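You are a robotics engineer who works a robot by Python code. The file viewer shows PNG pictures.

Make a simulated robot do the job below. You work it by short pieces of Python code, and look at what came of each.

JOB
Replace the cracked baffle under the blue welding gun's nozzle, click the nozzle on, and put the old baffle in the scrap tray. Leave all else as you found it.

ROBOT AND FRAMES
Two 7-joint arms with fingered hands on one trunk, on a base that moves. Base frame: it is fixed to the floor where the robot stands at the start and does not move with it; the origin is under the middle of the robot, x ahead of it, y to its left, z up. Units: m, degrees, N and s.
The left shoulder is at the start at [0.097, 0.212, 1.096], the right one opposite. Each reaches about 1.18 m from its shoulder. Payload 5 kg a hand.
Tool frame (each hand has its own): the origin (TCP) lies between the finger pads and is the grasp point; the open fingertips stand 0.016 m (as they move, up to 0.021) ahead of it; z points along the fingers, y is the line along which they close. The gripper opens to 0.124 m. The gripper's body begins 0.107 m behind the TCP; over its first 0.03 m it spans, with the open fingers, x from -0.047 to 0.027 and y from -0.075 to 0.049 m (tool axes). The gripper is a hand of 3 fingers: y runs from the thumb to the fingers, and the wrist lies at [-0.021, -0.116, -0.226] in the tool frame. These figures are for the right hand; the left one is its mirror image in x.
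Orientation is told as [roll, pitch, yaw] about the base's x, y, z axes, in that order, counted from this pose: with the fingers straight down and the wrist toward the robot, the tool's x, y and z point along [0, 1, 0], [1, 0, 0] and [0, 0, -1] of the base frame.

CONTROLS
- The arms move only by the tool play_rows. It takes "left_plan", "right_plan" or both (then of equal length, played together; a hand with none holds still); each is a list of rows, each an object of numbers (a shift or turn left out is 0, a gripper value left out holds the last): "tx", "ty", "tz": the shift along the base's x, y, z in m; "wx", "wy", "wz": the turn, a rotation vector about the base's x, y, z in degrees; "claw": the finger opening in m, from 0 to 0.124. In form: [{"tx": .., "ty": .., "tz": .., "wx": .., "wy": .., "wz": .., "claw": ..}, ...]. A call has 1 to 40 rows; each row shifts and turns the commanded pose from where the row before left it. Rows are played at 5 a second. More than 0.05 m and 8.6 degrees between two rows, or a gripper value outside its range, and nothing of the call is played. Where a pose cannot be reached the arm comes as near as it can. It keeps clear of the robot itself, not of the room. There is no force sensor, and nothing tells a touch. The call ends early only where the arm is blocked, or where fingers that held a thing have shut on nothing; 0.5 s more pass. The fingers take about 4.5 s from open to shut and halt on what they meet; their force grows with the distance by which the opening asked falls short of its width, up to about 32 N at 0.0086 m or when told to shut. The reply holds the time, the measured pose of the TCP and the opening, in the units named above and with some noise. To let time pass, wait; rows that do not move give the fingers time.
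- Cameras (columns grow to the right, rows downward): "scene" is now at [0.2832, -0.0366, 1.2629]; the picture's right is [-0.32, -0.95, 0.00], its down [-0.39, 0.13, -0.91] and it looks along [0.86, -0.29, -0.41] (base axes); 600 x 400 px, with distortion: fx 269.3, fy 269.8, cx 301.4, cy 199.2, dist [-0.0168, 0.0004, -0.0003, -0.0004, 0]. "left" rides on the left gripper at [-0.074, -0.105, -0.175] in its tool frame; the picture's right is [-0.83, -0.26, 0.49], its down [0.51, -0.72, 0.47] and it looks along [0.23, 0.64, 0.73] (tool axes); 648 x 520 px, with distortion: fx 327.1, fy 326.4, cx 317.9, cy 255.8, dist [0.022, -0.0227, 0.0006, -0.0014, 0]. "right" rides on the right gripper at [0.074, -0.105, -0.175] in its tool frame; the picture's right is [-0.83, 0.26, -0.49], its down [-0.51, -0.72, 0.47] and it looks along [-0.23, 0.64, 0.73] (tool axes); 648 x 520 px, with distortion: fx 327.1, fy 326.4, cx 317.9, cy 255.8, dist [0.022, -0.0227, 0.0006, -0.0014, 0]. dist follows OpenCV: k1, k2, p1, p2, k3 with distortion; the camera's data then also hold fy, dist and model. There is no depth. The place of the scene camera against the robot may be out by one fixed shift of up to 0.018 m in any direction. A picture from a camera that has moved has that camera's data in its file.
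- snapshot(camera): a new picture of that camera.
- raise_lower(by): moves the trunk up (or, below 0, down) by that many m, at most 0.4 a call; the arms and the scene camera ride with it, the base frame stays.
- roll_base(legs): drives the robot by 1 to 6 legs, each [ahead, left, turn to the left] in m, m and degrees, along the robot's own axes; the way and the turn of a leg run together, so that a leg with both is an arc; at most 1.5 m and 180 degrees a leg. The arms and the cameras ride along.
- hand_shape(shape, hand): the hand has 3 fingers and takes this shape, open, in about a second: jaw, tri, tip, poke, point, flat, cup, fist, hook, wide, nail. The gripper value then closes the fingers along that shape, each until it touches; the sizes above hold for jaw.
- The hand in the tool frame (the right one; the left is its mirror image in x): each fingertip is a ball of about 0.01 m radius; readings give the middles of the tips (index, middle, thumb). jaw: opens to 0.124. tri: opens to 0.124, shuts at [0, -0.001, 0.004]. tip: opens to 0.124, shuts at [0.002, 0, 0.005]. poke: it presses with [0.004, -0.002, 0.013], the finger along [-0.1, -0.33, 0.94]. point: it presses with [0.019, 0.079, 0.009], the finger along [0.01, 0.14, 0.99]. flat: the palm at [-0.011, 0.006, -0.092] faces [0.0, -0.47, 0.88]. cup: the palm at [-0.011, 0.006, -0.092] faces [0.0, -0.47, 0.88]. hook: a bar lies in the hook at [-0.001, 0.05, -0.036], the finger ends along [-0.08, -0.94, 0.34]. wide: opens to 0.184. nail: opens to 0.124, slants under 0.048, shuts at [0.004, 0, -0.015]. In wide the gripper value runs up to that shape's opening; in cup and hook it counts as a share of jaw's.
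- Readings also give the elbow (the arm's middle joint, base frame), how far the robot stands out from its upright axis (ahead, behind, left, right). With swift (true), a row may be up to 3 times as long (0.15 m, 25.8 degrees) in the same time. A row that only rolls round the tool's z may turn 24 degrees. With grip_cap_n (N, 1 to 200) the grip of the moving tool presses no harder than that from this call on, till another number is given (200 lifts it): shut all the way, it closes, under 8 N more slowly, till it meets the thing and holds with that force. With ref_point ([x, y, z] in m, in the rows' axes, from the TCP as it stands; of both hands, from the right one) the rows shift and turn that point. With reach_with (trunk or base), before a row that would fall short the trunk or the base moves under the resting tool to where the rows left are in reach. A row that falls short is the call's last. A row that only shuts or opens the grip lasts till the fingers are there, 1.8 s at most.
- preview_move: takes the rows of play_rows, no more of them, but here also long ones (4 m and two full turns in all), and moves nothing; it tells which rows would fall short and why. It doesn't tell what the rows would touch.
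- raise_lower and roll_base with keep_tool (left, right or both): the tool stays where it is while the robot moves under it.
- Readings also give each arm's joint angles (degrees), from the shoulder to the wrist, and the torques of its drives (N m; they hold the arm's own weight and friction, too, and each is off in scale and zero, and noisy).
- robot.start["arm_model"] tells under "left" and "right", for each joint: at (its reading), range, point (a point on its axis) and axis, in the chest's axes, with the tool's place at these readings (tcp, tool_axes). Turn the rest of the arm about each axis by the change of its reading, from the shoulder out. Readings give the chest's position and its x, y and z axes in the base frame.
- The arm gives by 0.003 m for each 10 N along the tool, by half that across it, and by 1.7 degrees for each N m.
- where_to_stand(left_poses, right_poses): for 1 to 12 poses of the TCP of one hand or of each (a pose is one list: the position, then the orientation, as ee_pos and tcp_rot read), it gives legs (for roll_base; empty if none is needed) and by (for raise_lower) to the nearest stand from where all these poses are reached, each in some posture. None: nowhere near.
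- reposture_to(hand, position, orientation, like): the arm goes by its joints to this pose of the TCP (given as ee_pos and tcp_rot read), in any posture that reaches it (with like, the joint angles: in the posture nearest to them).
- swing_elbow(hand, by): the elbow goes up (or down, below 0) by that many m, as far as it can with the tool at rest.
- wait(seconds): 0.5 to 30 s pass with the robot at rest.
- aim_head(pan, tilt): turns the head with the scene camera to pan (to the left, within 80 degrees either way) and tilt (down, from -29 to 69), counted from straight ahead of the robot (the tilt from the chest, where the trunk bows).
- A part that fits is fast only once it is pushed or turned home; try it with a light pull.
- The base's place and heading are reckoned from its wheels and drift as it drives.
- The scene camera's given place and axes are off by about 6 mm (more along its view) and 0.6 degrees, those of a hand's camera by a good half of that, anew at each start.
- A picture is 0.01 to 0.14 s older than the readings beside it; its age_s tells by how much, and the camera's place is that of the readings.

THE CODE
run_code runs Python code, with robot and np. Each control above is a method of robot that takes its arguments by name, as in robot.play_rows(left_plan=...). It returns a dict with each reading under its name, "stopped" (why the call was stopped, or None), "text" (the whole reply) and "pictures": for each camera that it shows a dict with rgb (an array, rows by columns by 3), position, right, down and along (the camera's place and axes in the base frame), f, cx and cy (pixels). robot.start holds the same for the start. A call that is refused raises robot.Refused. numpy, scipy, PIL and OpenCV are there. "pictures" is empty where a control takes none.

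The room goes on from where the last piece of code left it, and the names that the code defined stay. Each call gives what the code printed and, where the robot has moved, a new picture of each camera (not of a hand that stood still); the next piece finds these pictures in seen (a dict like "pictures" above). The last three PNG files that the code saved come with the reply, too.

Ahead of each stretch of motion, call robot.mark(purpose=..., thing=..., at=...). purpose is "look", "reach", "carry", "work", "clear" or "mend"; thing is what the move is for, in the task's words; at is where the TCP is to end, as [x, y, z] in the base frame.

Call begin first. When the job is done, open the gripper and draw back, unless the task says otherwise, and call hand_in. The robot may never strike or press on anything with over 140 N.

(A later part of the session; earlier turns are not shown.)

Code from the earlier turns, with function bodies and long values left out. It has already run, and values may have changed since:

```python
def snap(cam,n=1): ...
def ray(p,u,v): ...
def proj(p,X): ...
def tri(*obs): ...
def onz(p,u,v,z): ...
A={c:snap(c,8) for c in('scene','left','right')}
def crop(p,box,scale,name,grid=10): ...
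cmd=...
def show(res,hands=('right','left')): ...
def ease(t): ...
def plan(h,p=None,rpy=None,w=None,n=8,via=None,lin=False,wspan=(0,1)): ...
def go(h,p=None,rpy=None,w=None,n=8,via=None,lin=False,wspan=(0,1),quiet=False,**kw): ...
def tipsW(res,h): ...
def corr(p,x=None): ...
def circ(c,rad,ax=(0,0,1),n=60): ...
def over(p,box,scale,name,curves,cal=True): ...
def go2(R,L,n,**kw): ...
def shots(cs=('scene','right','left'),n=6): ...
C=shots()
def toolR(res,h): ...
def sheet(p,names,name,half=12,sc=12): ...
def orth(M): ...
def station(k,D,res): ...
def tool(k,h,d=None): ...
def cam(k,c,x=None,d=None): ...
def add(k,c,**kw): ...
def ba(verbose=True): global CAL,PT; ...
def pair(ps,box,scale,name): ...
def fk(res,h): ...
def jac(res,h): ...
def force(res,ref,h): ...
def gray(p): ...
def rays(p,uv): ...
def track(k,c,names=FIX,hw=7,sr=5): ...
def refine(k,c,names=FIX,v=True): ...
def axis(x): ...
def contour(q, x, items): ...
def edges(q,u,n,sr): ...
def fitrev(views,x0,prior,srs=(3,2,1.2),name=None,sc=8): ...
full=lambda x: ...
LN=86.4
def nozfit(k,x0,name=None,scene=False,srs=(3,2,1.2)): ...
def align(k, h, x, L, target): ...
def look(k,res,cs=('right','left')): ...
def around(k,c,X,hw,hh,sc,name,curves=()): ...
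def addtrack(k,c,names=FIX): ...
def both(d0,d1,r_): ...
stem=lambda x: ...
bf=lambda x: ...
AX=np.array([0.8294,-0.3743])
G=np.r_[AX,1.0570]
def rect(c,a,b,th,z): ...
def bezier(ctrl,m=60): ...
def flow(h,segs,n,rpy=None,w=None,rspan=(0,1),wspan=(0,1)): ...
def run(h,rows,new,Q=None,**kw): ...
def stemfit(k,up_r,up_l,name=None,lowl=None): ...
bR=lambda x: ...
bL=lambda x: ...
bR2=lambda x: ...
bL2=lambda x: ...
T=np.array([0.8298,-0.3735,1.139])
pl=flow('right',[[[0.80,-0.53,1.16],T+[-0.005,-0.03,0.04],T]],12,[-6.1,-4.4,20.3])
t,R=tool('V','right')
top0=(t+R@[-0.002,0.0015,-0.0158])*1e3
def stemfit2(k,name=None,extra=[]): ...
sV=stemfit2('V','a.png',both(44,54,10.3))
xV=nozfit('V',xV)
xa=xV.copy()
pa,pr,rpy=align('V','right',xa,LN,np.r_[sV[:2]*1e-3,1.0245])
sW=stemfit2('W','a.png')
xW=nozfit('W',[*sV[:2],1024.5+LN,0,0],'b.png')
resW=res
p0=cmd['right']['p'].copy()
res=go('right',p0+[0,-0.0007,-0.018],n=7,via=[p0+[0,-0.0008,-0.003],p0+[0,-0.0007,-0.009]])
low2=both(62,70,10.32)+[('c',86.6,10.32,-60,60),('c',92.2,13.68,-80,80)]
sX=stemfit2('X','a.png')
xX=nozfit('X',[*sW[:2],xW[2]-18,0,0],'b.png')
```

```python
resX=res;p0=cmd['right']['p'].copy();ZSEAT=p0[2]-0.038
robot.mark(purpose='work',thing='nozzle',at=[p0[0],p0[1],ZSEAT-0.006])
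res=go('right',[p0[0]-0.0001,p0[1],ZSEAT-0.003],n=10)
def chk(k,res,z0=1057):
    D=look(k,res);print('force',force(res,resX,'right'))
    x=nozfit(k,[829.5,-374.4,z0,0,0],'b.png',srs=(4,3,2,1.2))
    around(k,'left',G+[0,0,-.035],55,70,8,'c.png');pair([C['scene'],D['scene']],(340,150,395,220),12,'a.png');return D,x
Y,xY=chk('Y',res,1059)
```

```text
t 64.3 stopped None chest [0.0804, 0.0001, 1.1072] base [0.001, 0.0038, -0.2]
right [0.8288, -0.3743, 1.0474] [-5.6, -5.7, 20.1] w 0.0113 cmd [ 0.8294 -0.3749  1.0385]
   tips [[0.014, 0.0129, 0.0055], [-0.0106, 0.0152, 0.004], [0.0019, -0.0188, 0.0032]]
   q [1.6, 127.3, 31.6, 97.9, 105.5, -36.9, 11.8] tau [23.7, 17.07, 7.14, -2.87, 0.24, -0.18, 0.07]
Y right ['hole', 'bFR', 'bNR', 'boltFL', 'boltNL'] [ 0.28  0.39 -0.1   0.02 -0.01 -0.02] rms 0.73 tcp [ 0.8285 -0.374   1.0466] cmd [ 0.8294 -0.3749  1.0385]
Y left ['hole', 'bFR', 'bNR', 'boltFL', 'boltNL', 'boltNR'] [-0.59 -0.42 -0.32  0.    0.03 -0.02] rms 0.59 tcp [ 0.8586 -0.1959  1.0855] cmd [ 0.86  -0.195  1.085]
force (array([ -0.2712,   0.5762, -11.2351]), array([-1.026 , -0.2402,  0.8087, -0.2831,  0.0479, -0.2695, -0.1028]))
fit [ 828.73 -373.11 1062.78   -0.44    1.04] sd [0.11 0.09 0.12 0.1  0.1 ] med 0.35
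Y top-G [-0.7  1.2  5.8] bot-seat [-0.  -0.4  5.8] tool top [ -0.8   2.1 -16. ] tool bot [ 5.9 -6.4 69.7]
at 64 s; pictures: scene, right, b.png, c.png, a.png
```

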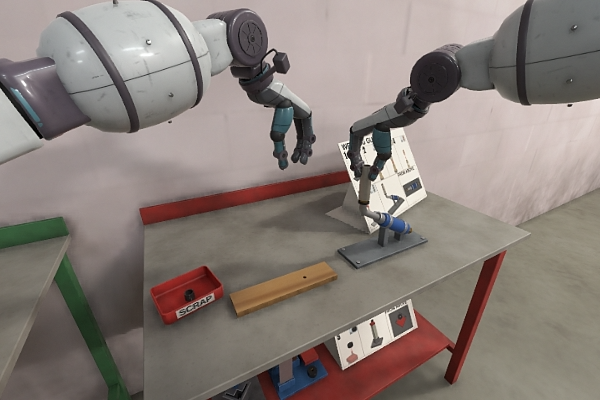

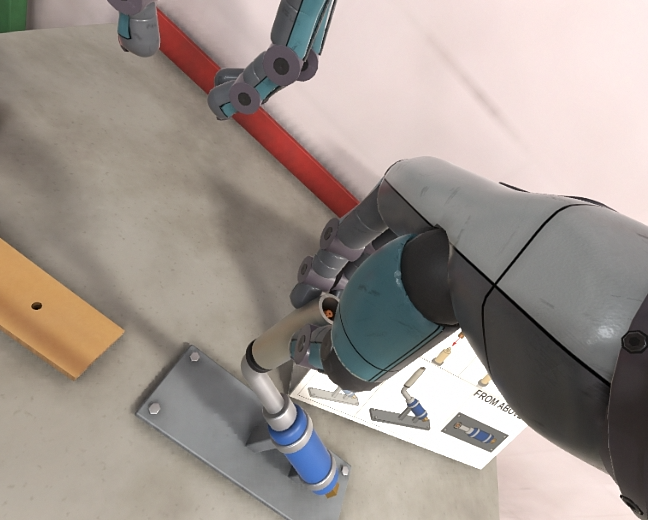

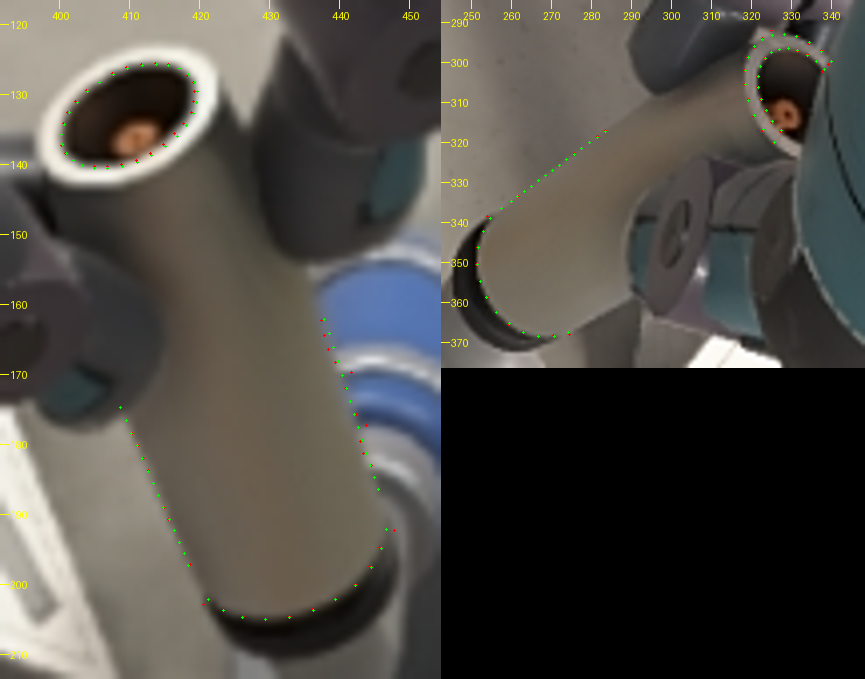

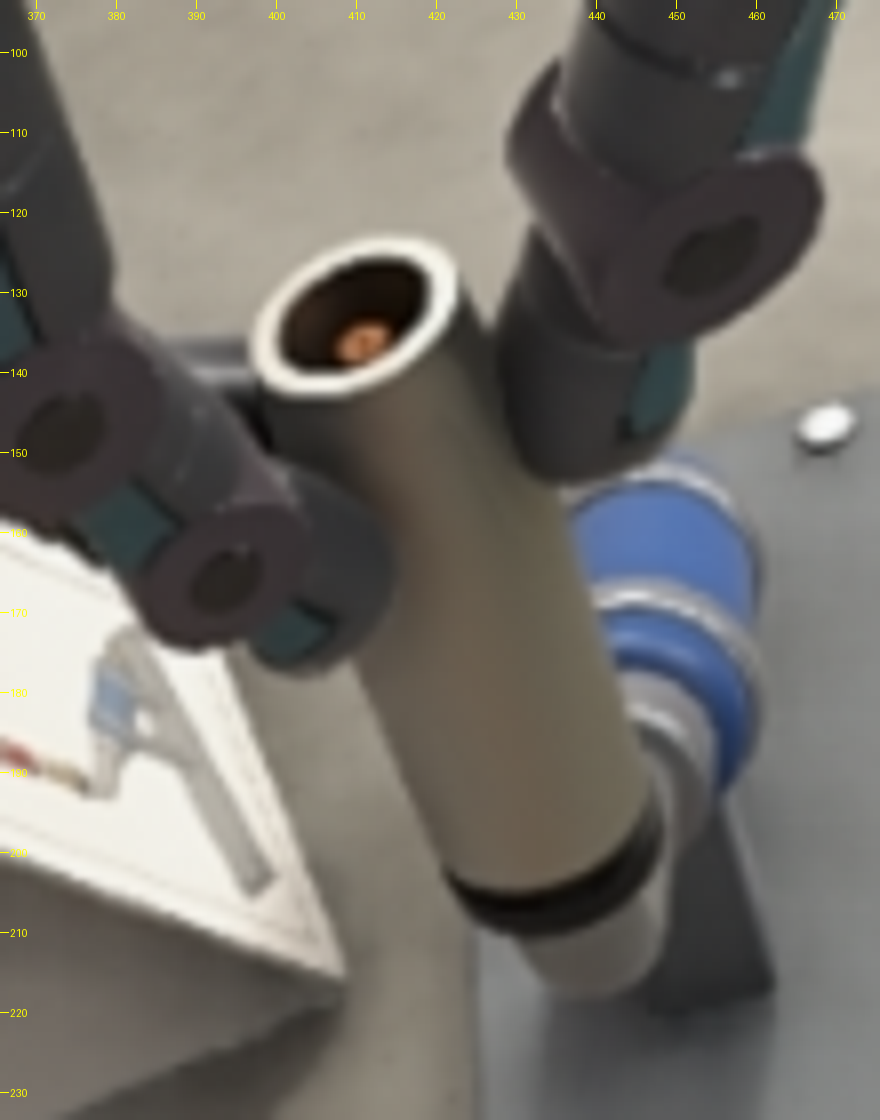

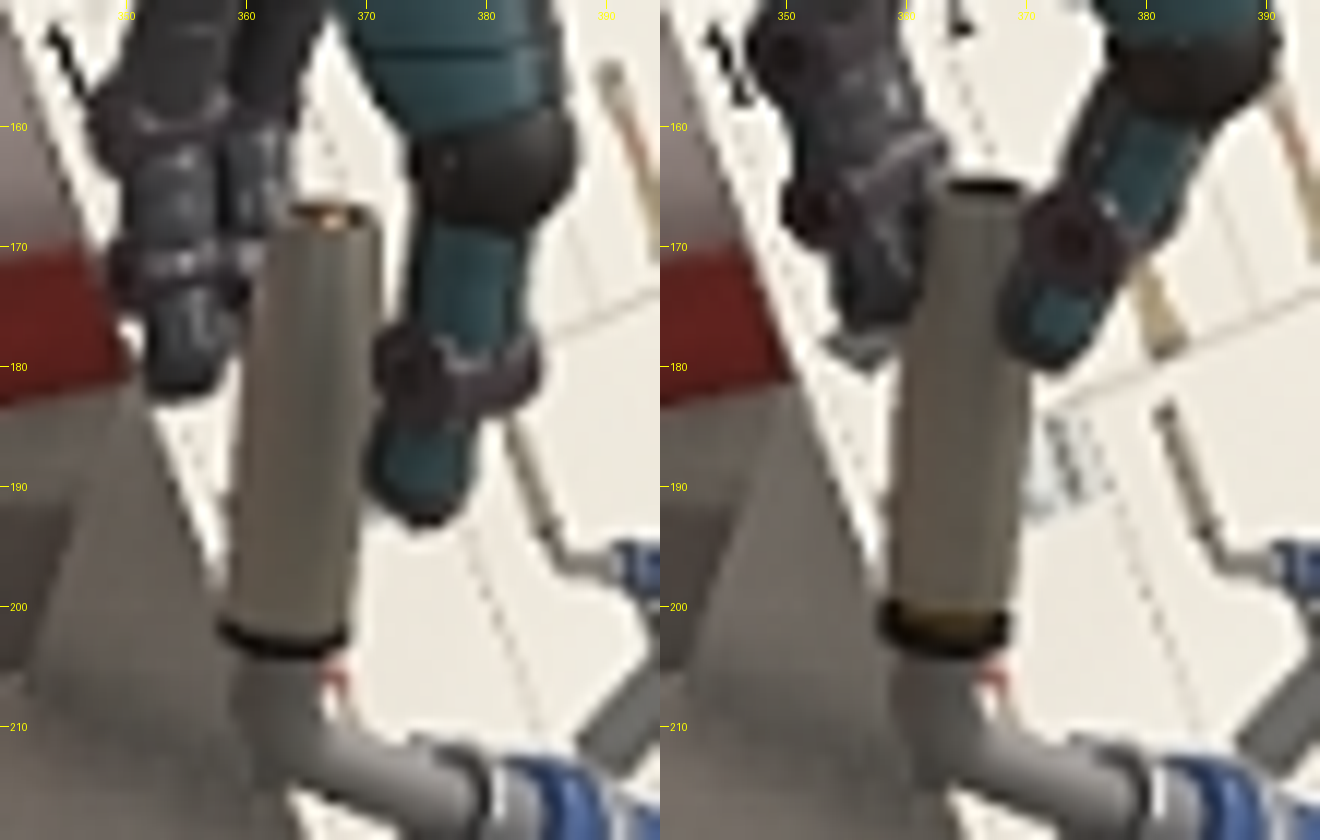

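```python
res=go('right',cmd['right']['p']+[0.0006,-0.0008,-0.008],n=4)
Z,xZ=chk('Z',res,1059)
```

```text
t 65.3 stopped None chest [0.0799, 0.0006, 1.107] base [0.001, 0.0038, -0.2]
right [0.8286, -0.3752, 1.0402] [-5.6, -5.8, 20.1] w 0.0114 cmd [ 0.83   -0.3757  1.0305]
   tips [[0.014, 0.0129, 0.0055], [-0.0106, 0.0152, 0.004], [0.0019, -0.0188, 0.0032]]
   q [1.1, 127.2, 31.4, 98.0, 105.1, -36.3, 12.0] tau [19.02, 16.54, 4.41, -1.25, 0.22, -1.1, 0.02]
Z right ['hole', 'bFR', 'bNR', 'boltFL', 'boltNL'] [ 0.17  0.53  0.19  0.03 -0.01 -0.01] rms 0.8 tcp [ 0.8285 -0.3747  1.0404] cmd [ 0.83   -0.3757  1.0305]
Z left ['hole', 'bFR', 'bNR', 'boltFL', 'boltNL', 'boltNR'] [ 0.26 -0.17 -0.02 -0.   -0.02  0.  ] rms 0.52 tcp [ 0.8578 -0.1959  1.0857] cmd [ 0.86  -0.195  1.085]
force (array([ -0.2049,   0.7173, -17.103 ]), array([-1.3961, -0.0425,  1.1219, -0.3552, -0.065 , -0.4435, -0.0989]))
fit [ 828.96 -374.18 1056.65   -0.16    0.32] sd [0.12 0.09 0.12 0.1  0.1 ] med 0.27
Z top-G [-0.4  0.1 -0.3] bot-seat [-0.2 -0.4 -0.3] tool top [ -1.2   2.3 -16. ] tool bot [ 6.6 -6.4 69.6]
at 65 s; pictures: scene, right, b.png, c.png, a.png
```

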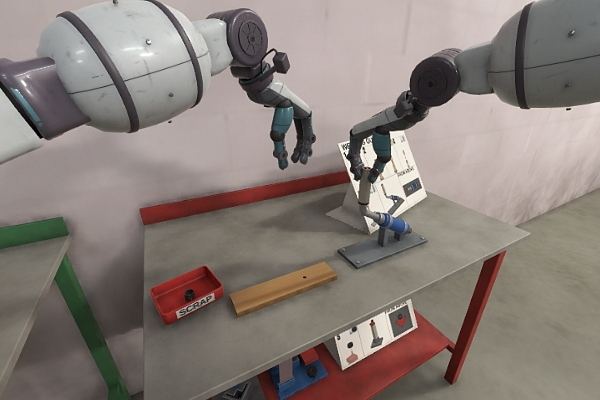

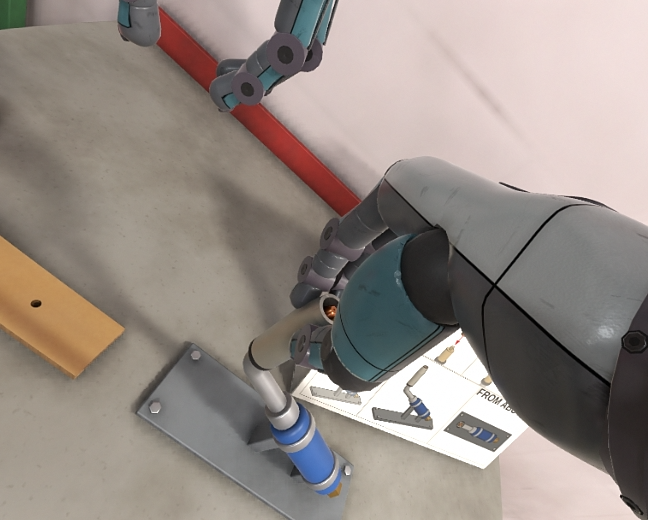

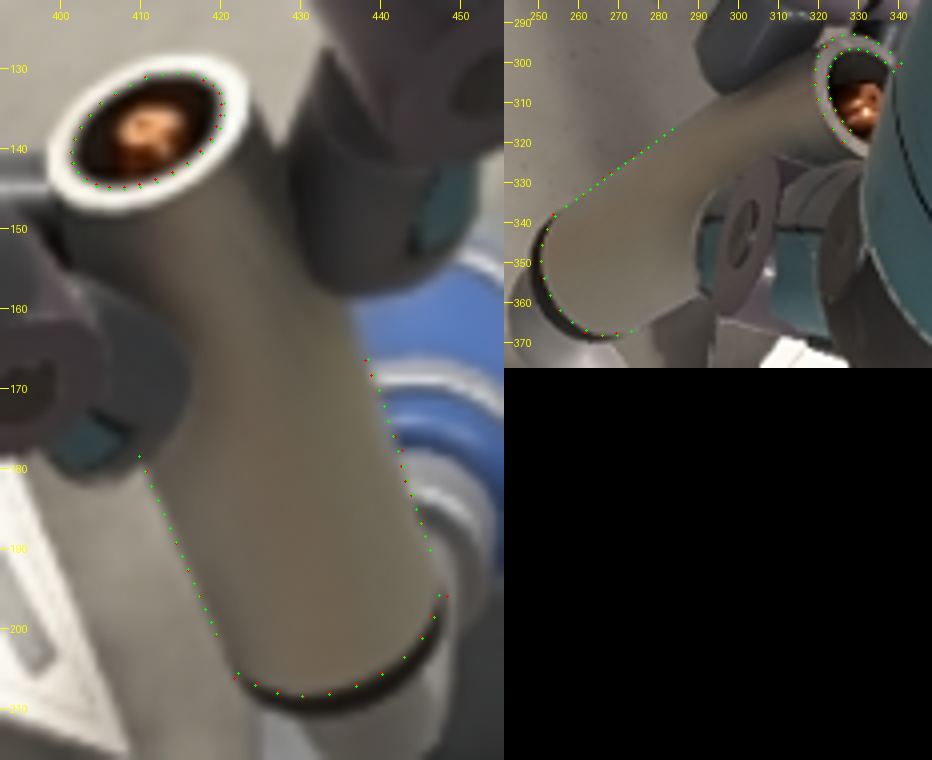

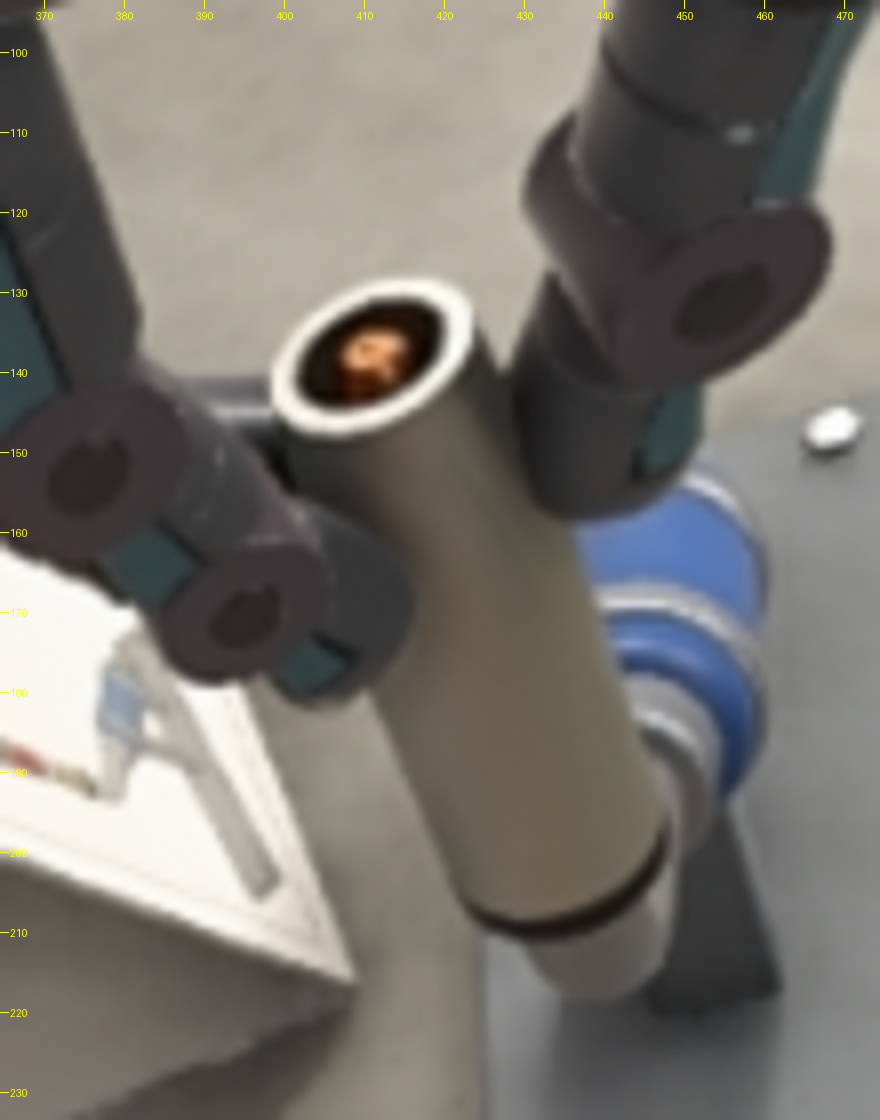

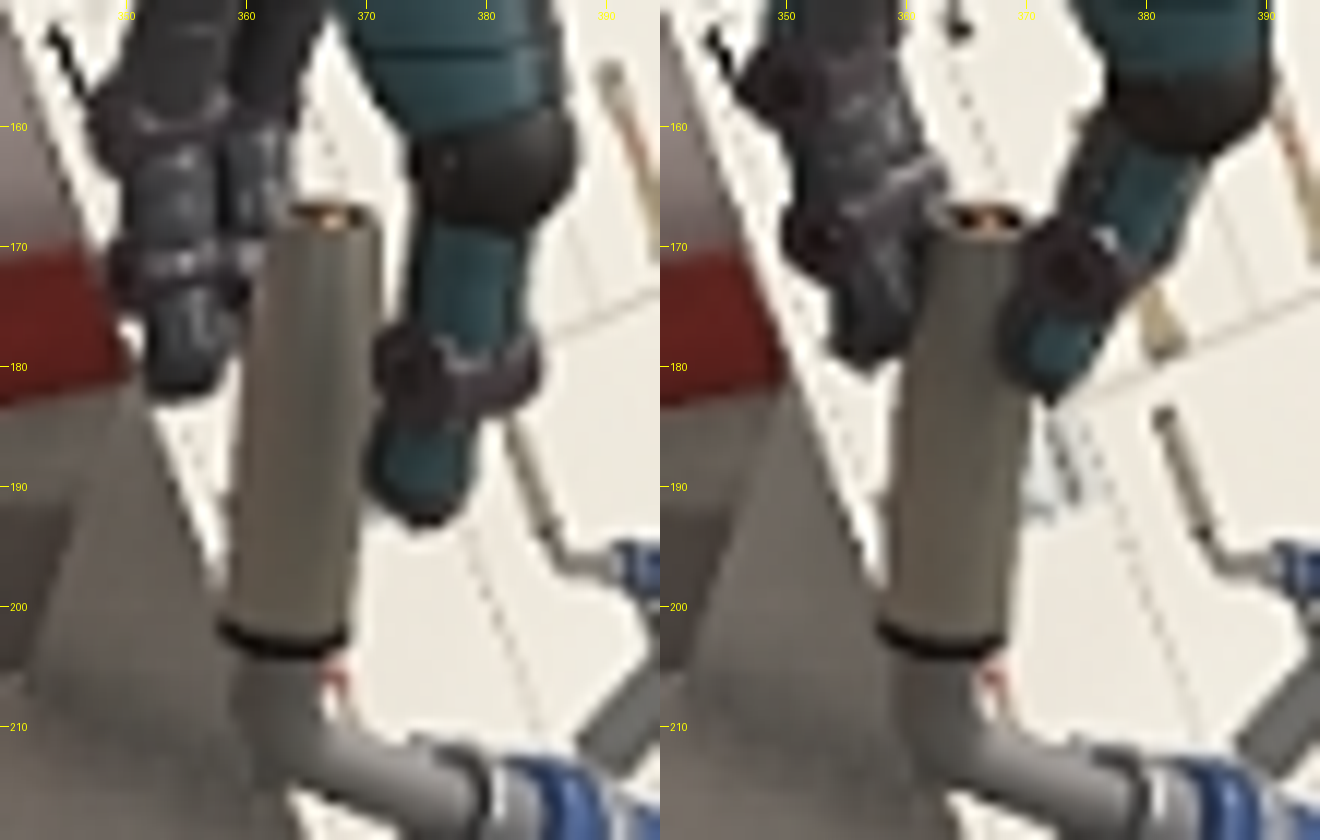

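```python
robot.mark(purpose='work',thing='nozzle',at=[0.8292,-0.375,1.044])
res=go('right',[0.8292,-0.3750,1.0442],n=6)
Z2,xZ2=chk('Z2',res,1057)
```

```text
t 66.6 stopped None chest [0.0815, -0.0012, 1.1064] base [0.001, 0.0038, -0.2]
right [0.8289, -0.3744, 1.0405] [-5.3, -5.3, 20.0] w 0.0112 cmd [ 0.8292 -0.375   1.0442]
   tips [[0.014, 0.0129, 0.0055], [-0.0106, 0.0152, 0.004], [0.0019, -0.0188, 0.0032]]
   q [1.5, 127.1, 31.5, 98.1, 105.5, -37.0, 11.8] tau [35.9, 18.71, 13.96, -6.16, -0.16, 2.21, 0.38]
Z2 right ['hole', 'bFR', 'bNR', 'boltFL', 'boltNL'] [-0.32 -0.05  0.1   0.    0.02 -0.01] rms 0.65 tcp [ 0.8285 -0.3747  1.0407] cmd [ 0.8292 -0.375   1.0442]
Z2 left ['hole', 'bFR', 'bNR', 'boltFL', 'boltNL', 'boltNR'] [ 0.32 -1.07  0.05 -0.03 -0.02 -0.01] rms 0.58 tcp [ 0.8601 -0.196   1.0837] cmd [ 0.86  -0.195  1.085]
force (array([-0.7117,  0.8216,  3.4936]), array([ 0.4169, -0.626 , -0.1781,  0.4092, -0.2269,  0.2184,  0.0455]))
fit [ 828.74 -374.09 1056.58   -0.43    0.26] sd [0.12 0.09 0.12 0.1  0.1 ] med 0.27
Z2 top-G [-0.7  0.2 -0.4] bot-seat [-0.  -0.2 -0.4] tool top [ -1.    1.9 -15.8] tool bot [ 6.5 -5.6 70. ]
at 67 s; pictures: scene, b.png, c.png, a.png
```

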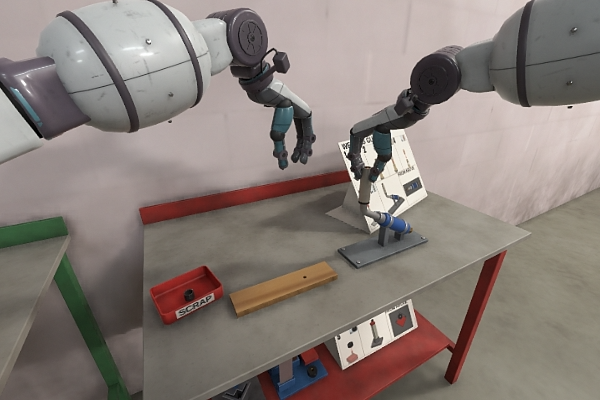

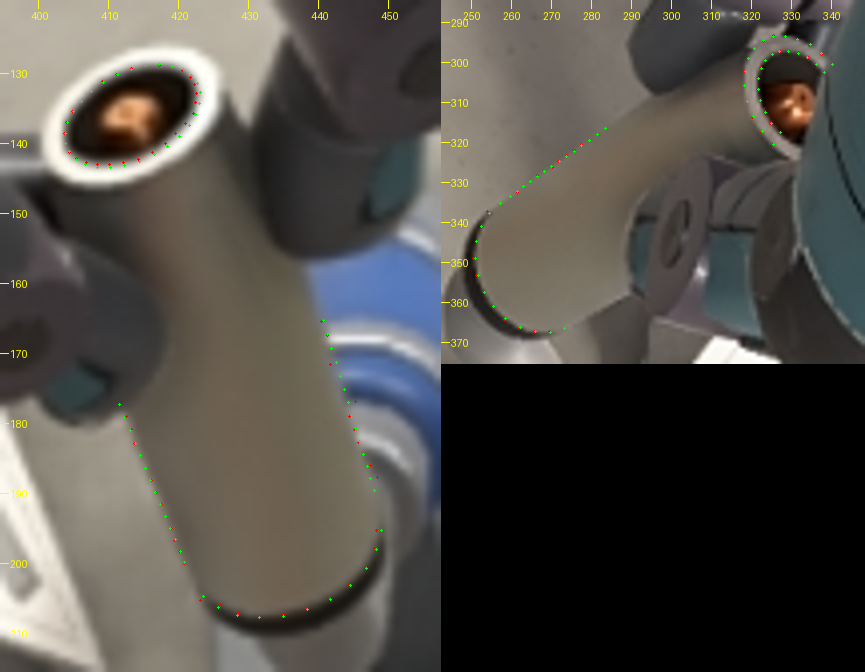

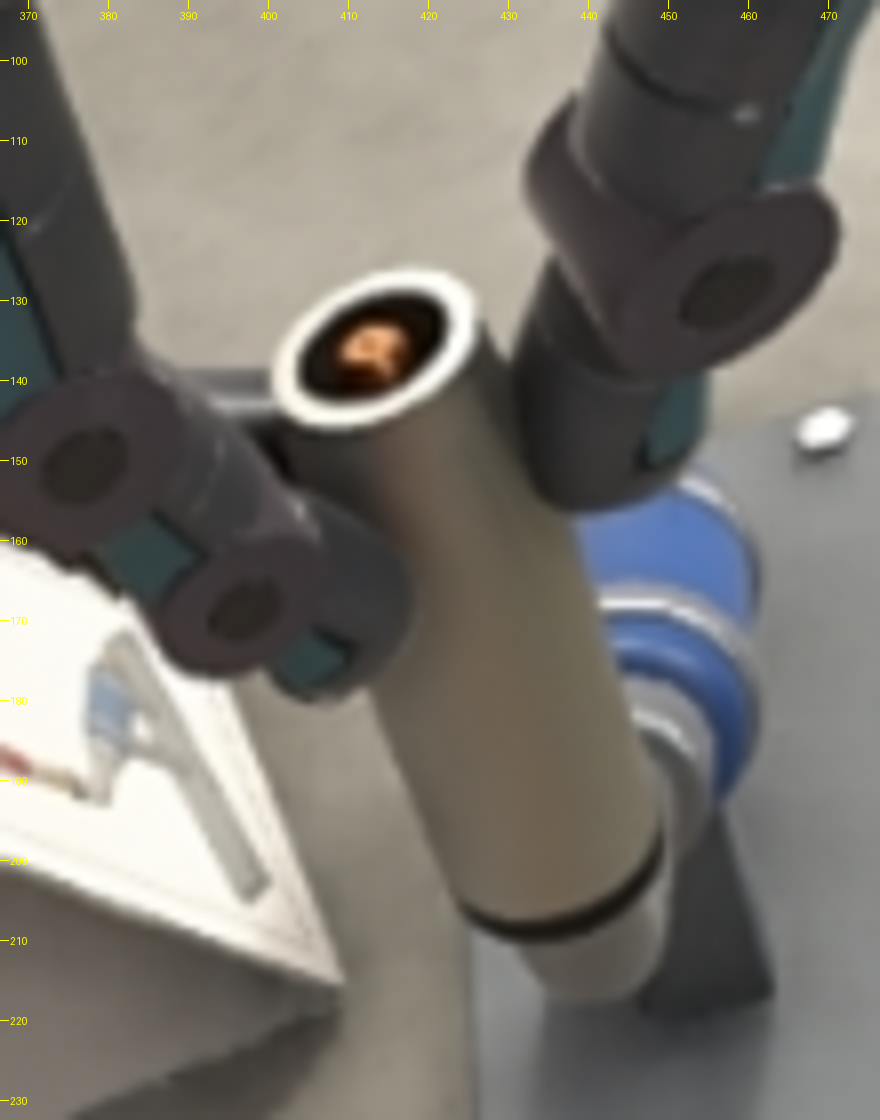

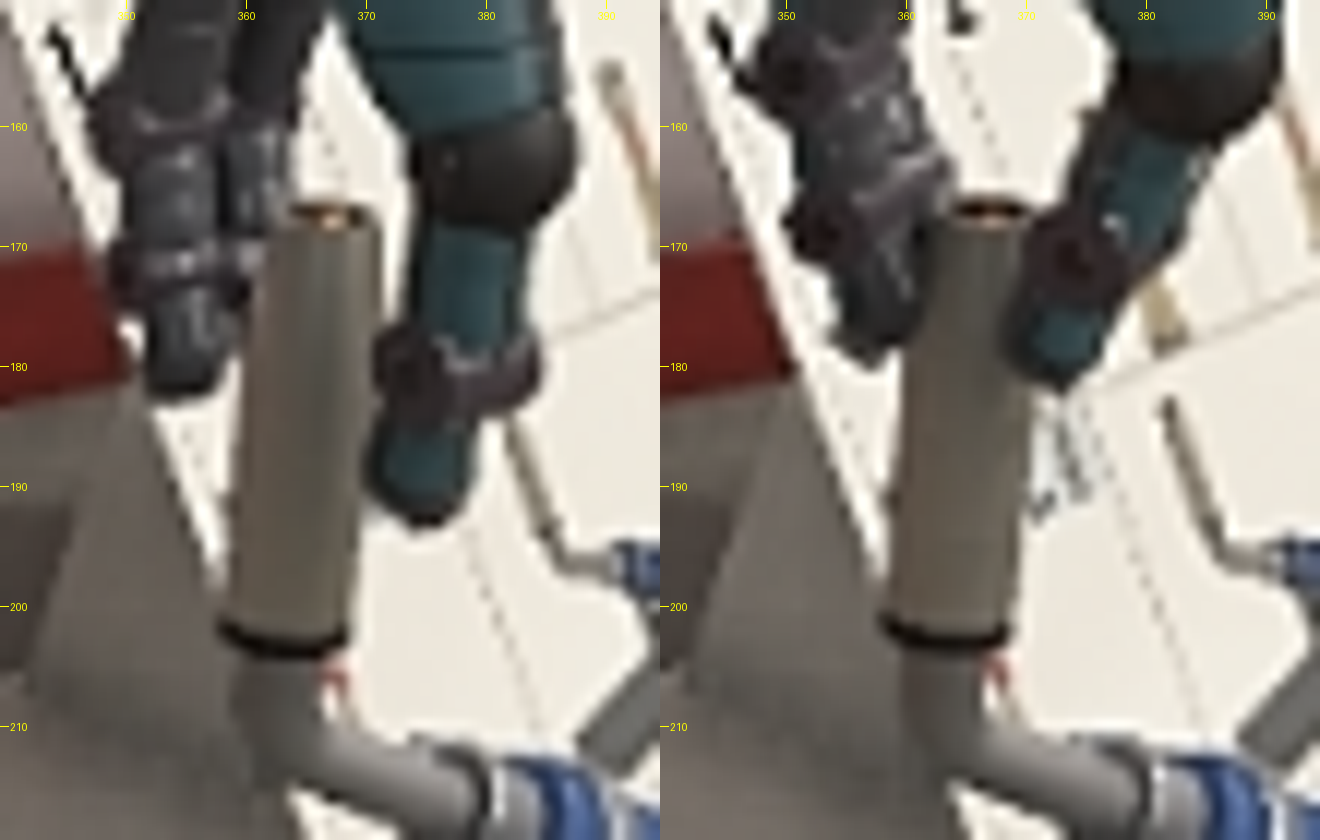

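```python
END=np.array([0.72,-0.49,1.17])
robot.mark(purpose='clear',thing='nozzle',at=list(END))
cmd['right']['p']+=[0,0,-0.0025];cmd['right']['w']=0.05;p0=cmd['right']['p'].copy()
pl=flow('right',[[p0+[0,0,0.045]],[p0+[0,0,0.10],END]],11,[0,0,10],w=0.09,rspan=(0.35,1))
res=run('right',[dict(tz=-0.0025),dict(claw=0.05)]+pl[0],pl[1])
FN=look('FN',res)
xF=fitrev([(cam('FN','left'),full),(cam('FN','right'),full)],[*G*1e3,0,0,10.8,8.2,14,86.4],[3,3,3,2,2,.1,.1,.1,.3],name='b.png')
x0_=fitrev([(cam('C','left'),full),(cam('B','right'),full),(cam('A','right'),full)],[*G*1e3,0,0,10.8,8.2,14,86.4],[3,3,3,2,2,.1,.1,.1,.3],srs=(1.2,1))
pair([A['scene'],FN['scene']],(140,115,450,335),3,'a.png');around('FN','right',G-[0,0,.05],60,70,7,'c.png')
```

```text
t 70.9 stopped None chest [0.0809, -0.0006, 1.1072] base [0.001, 0.0038, -0.2]
right [0.7209, -0.4901, 1.1692] [-0.1, -0.3, 9.9] w 0.0881 cmd [ 0.72 -0.49  1.17]
   tips [[0.0118, 0.0535, 0.0051], [-0.0123, 0.0539, 0.0051], [-0.0004, -0.0561, 0.0036]]
   q [20.5, 116.2, 29.8, 95.3, 111.2, -62.5, 8.9] tau [22.75, 26.85, 12.5, -4.81, 0.05, 1.22, 0.16]
FN right ['hole', 'bFR', 'bNR', 'boltFL', 'boltNL', 'signbase'] [-0.28 -0.02  0.14  0.01  0.02  0.01] rms 0.57 tcp [ 0.7203 -0.4907  1.1691] cmd [ 0.72 -0.49  1.17]
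FN left ['hole', 'bFR', 'bNR', 'boltFL', 'boltNL', 'boltNR'] [ 0.49 -0.85 -0.09 -0.02 -0.03 -0.02] rms 0.64 tcp [ 0.8591 -0.1959  1.0846] cmd [ 0.86  -0.195  1.085]
fit [ 828.82 -374.02 1057.2    -0.23    0.17    8.09    8.11   13.98   86.33] sd [0.08 0.08 0.09 0.1  0.11 0.07 0.07 0.05 0.22] med 0.43
fit [ 829.17 -374.56 1056.65   -0.07    0.08   10.75    8.19   13.96   86.37] sd [0.09 0.07 0.12 0.12 0.09 0.05 0.05 0.05 0.22] med 0.33
at 71 s; pictures: scene, right, b.png, a.png, c.png
```

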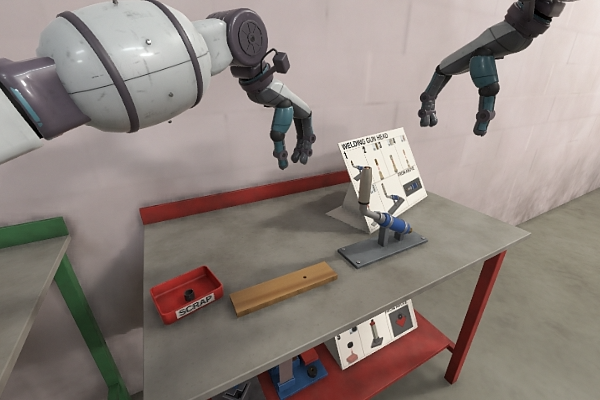

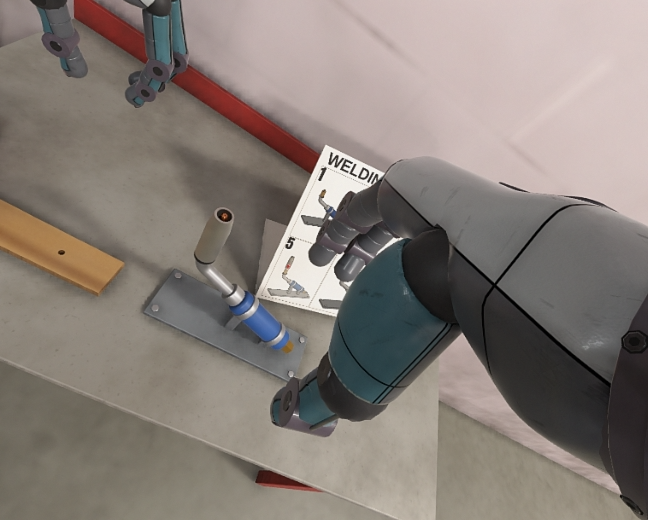

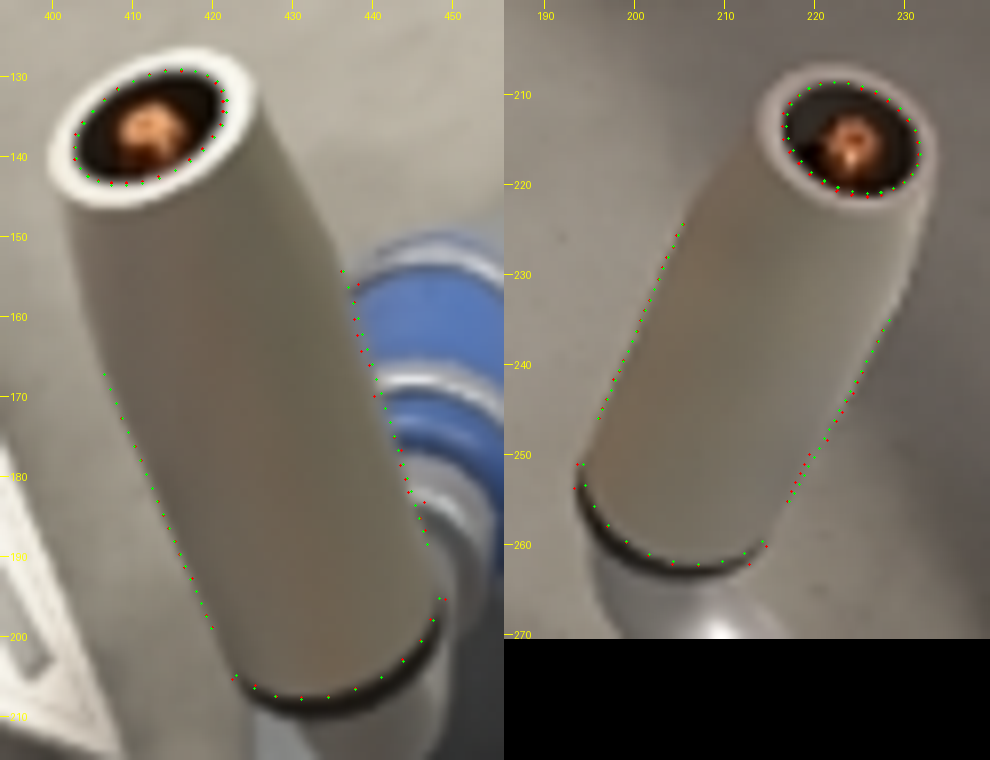

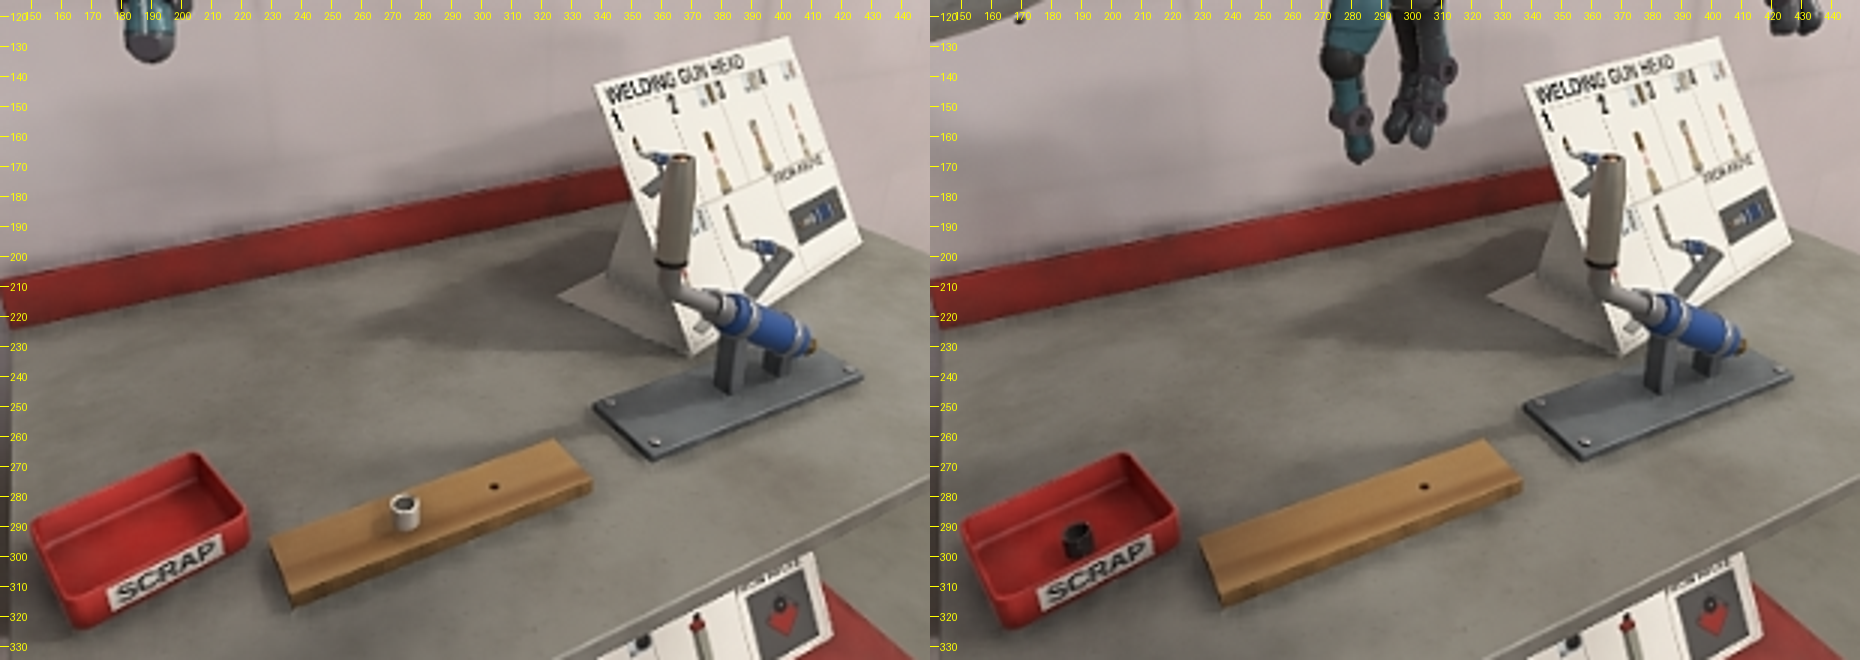

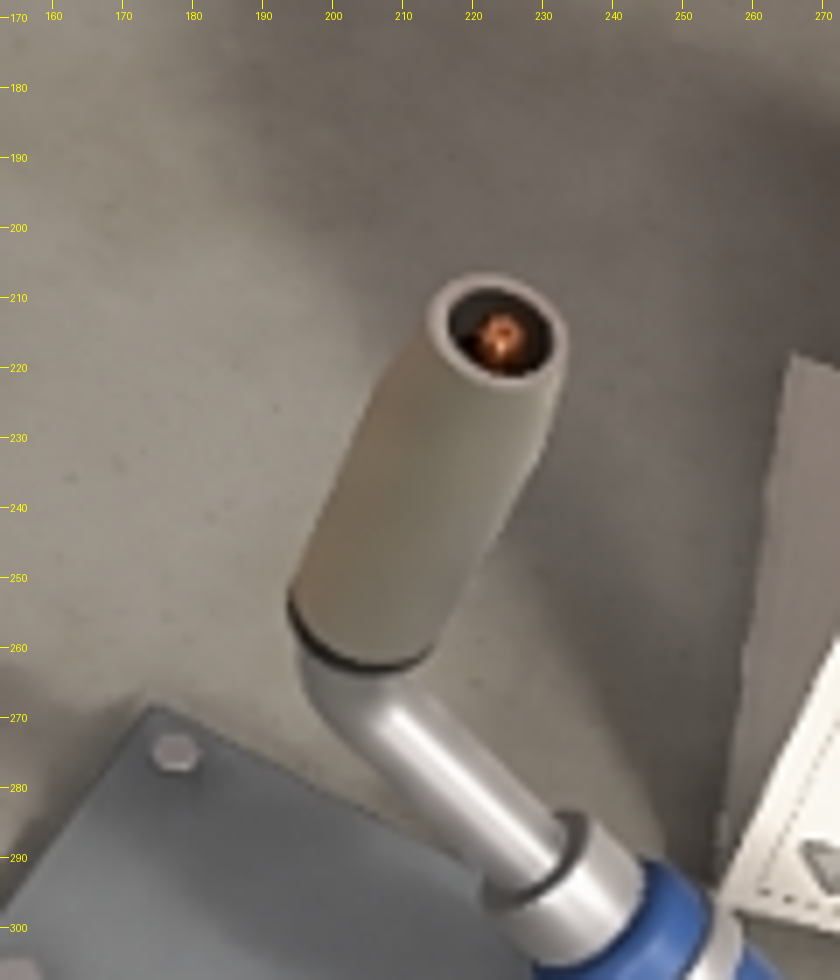

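Request:
hand_in()

```text
Handed in.
```

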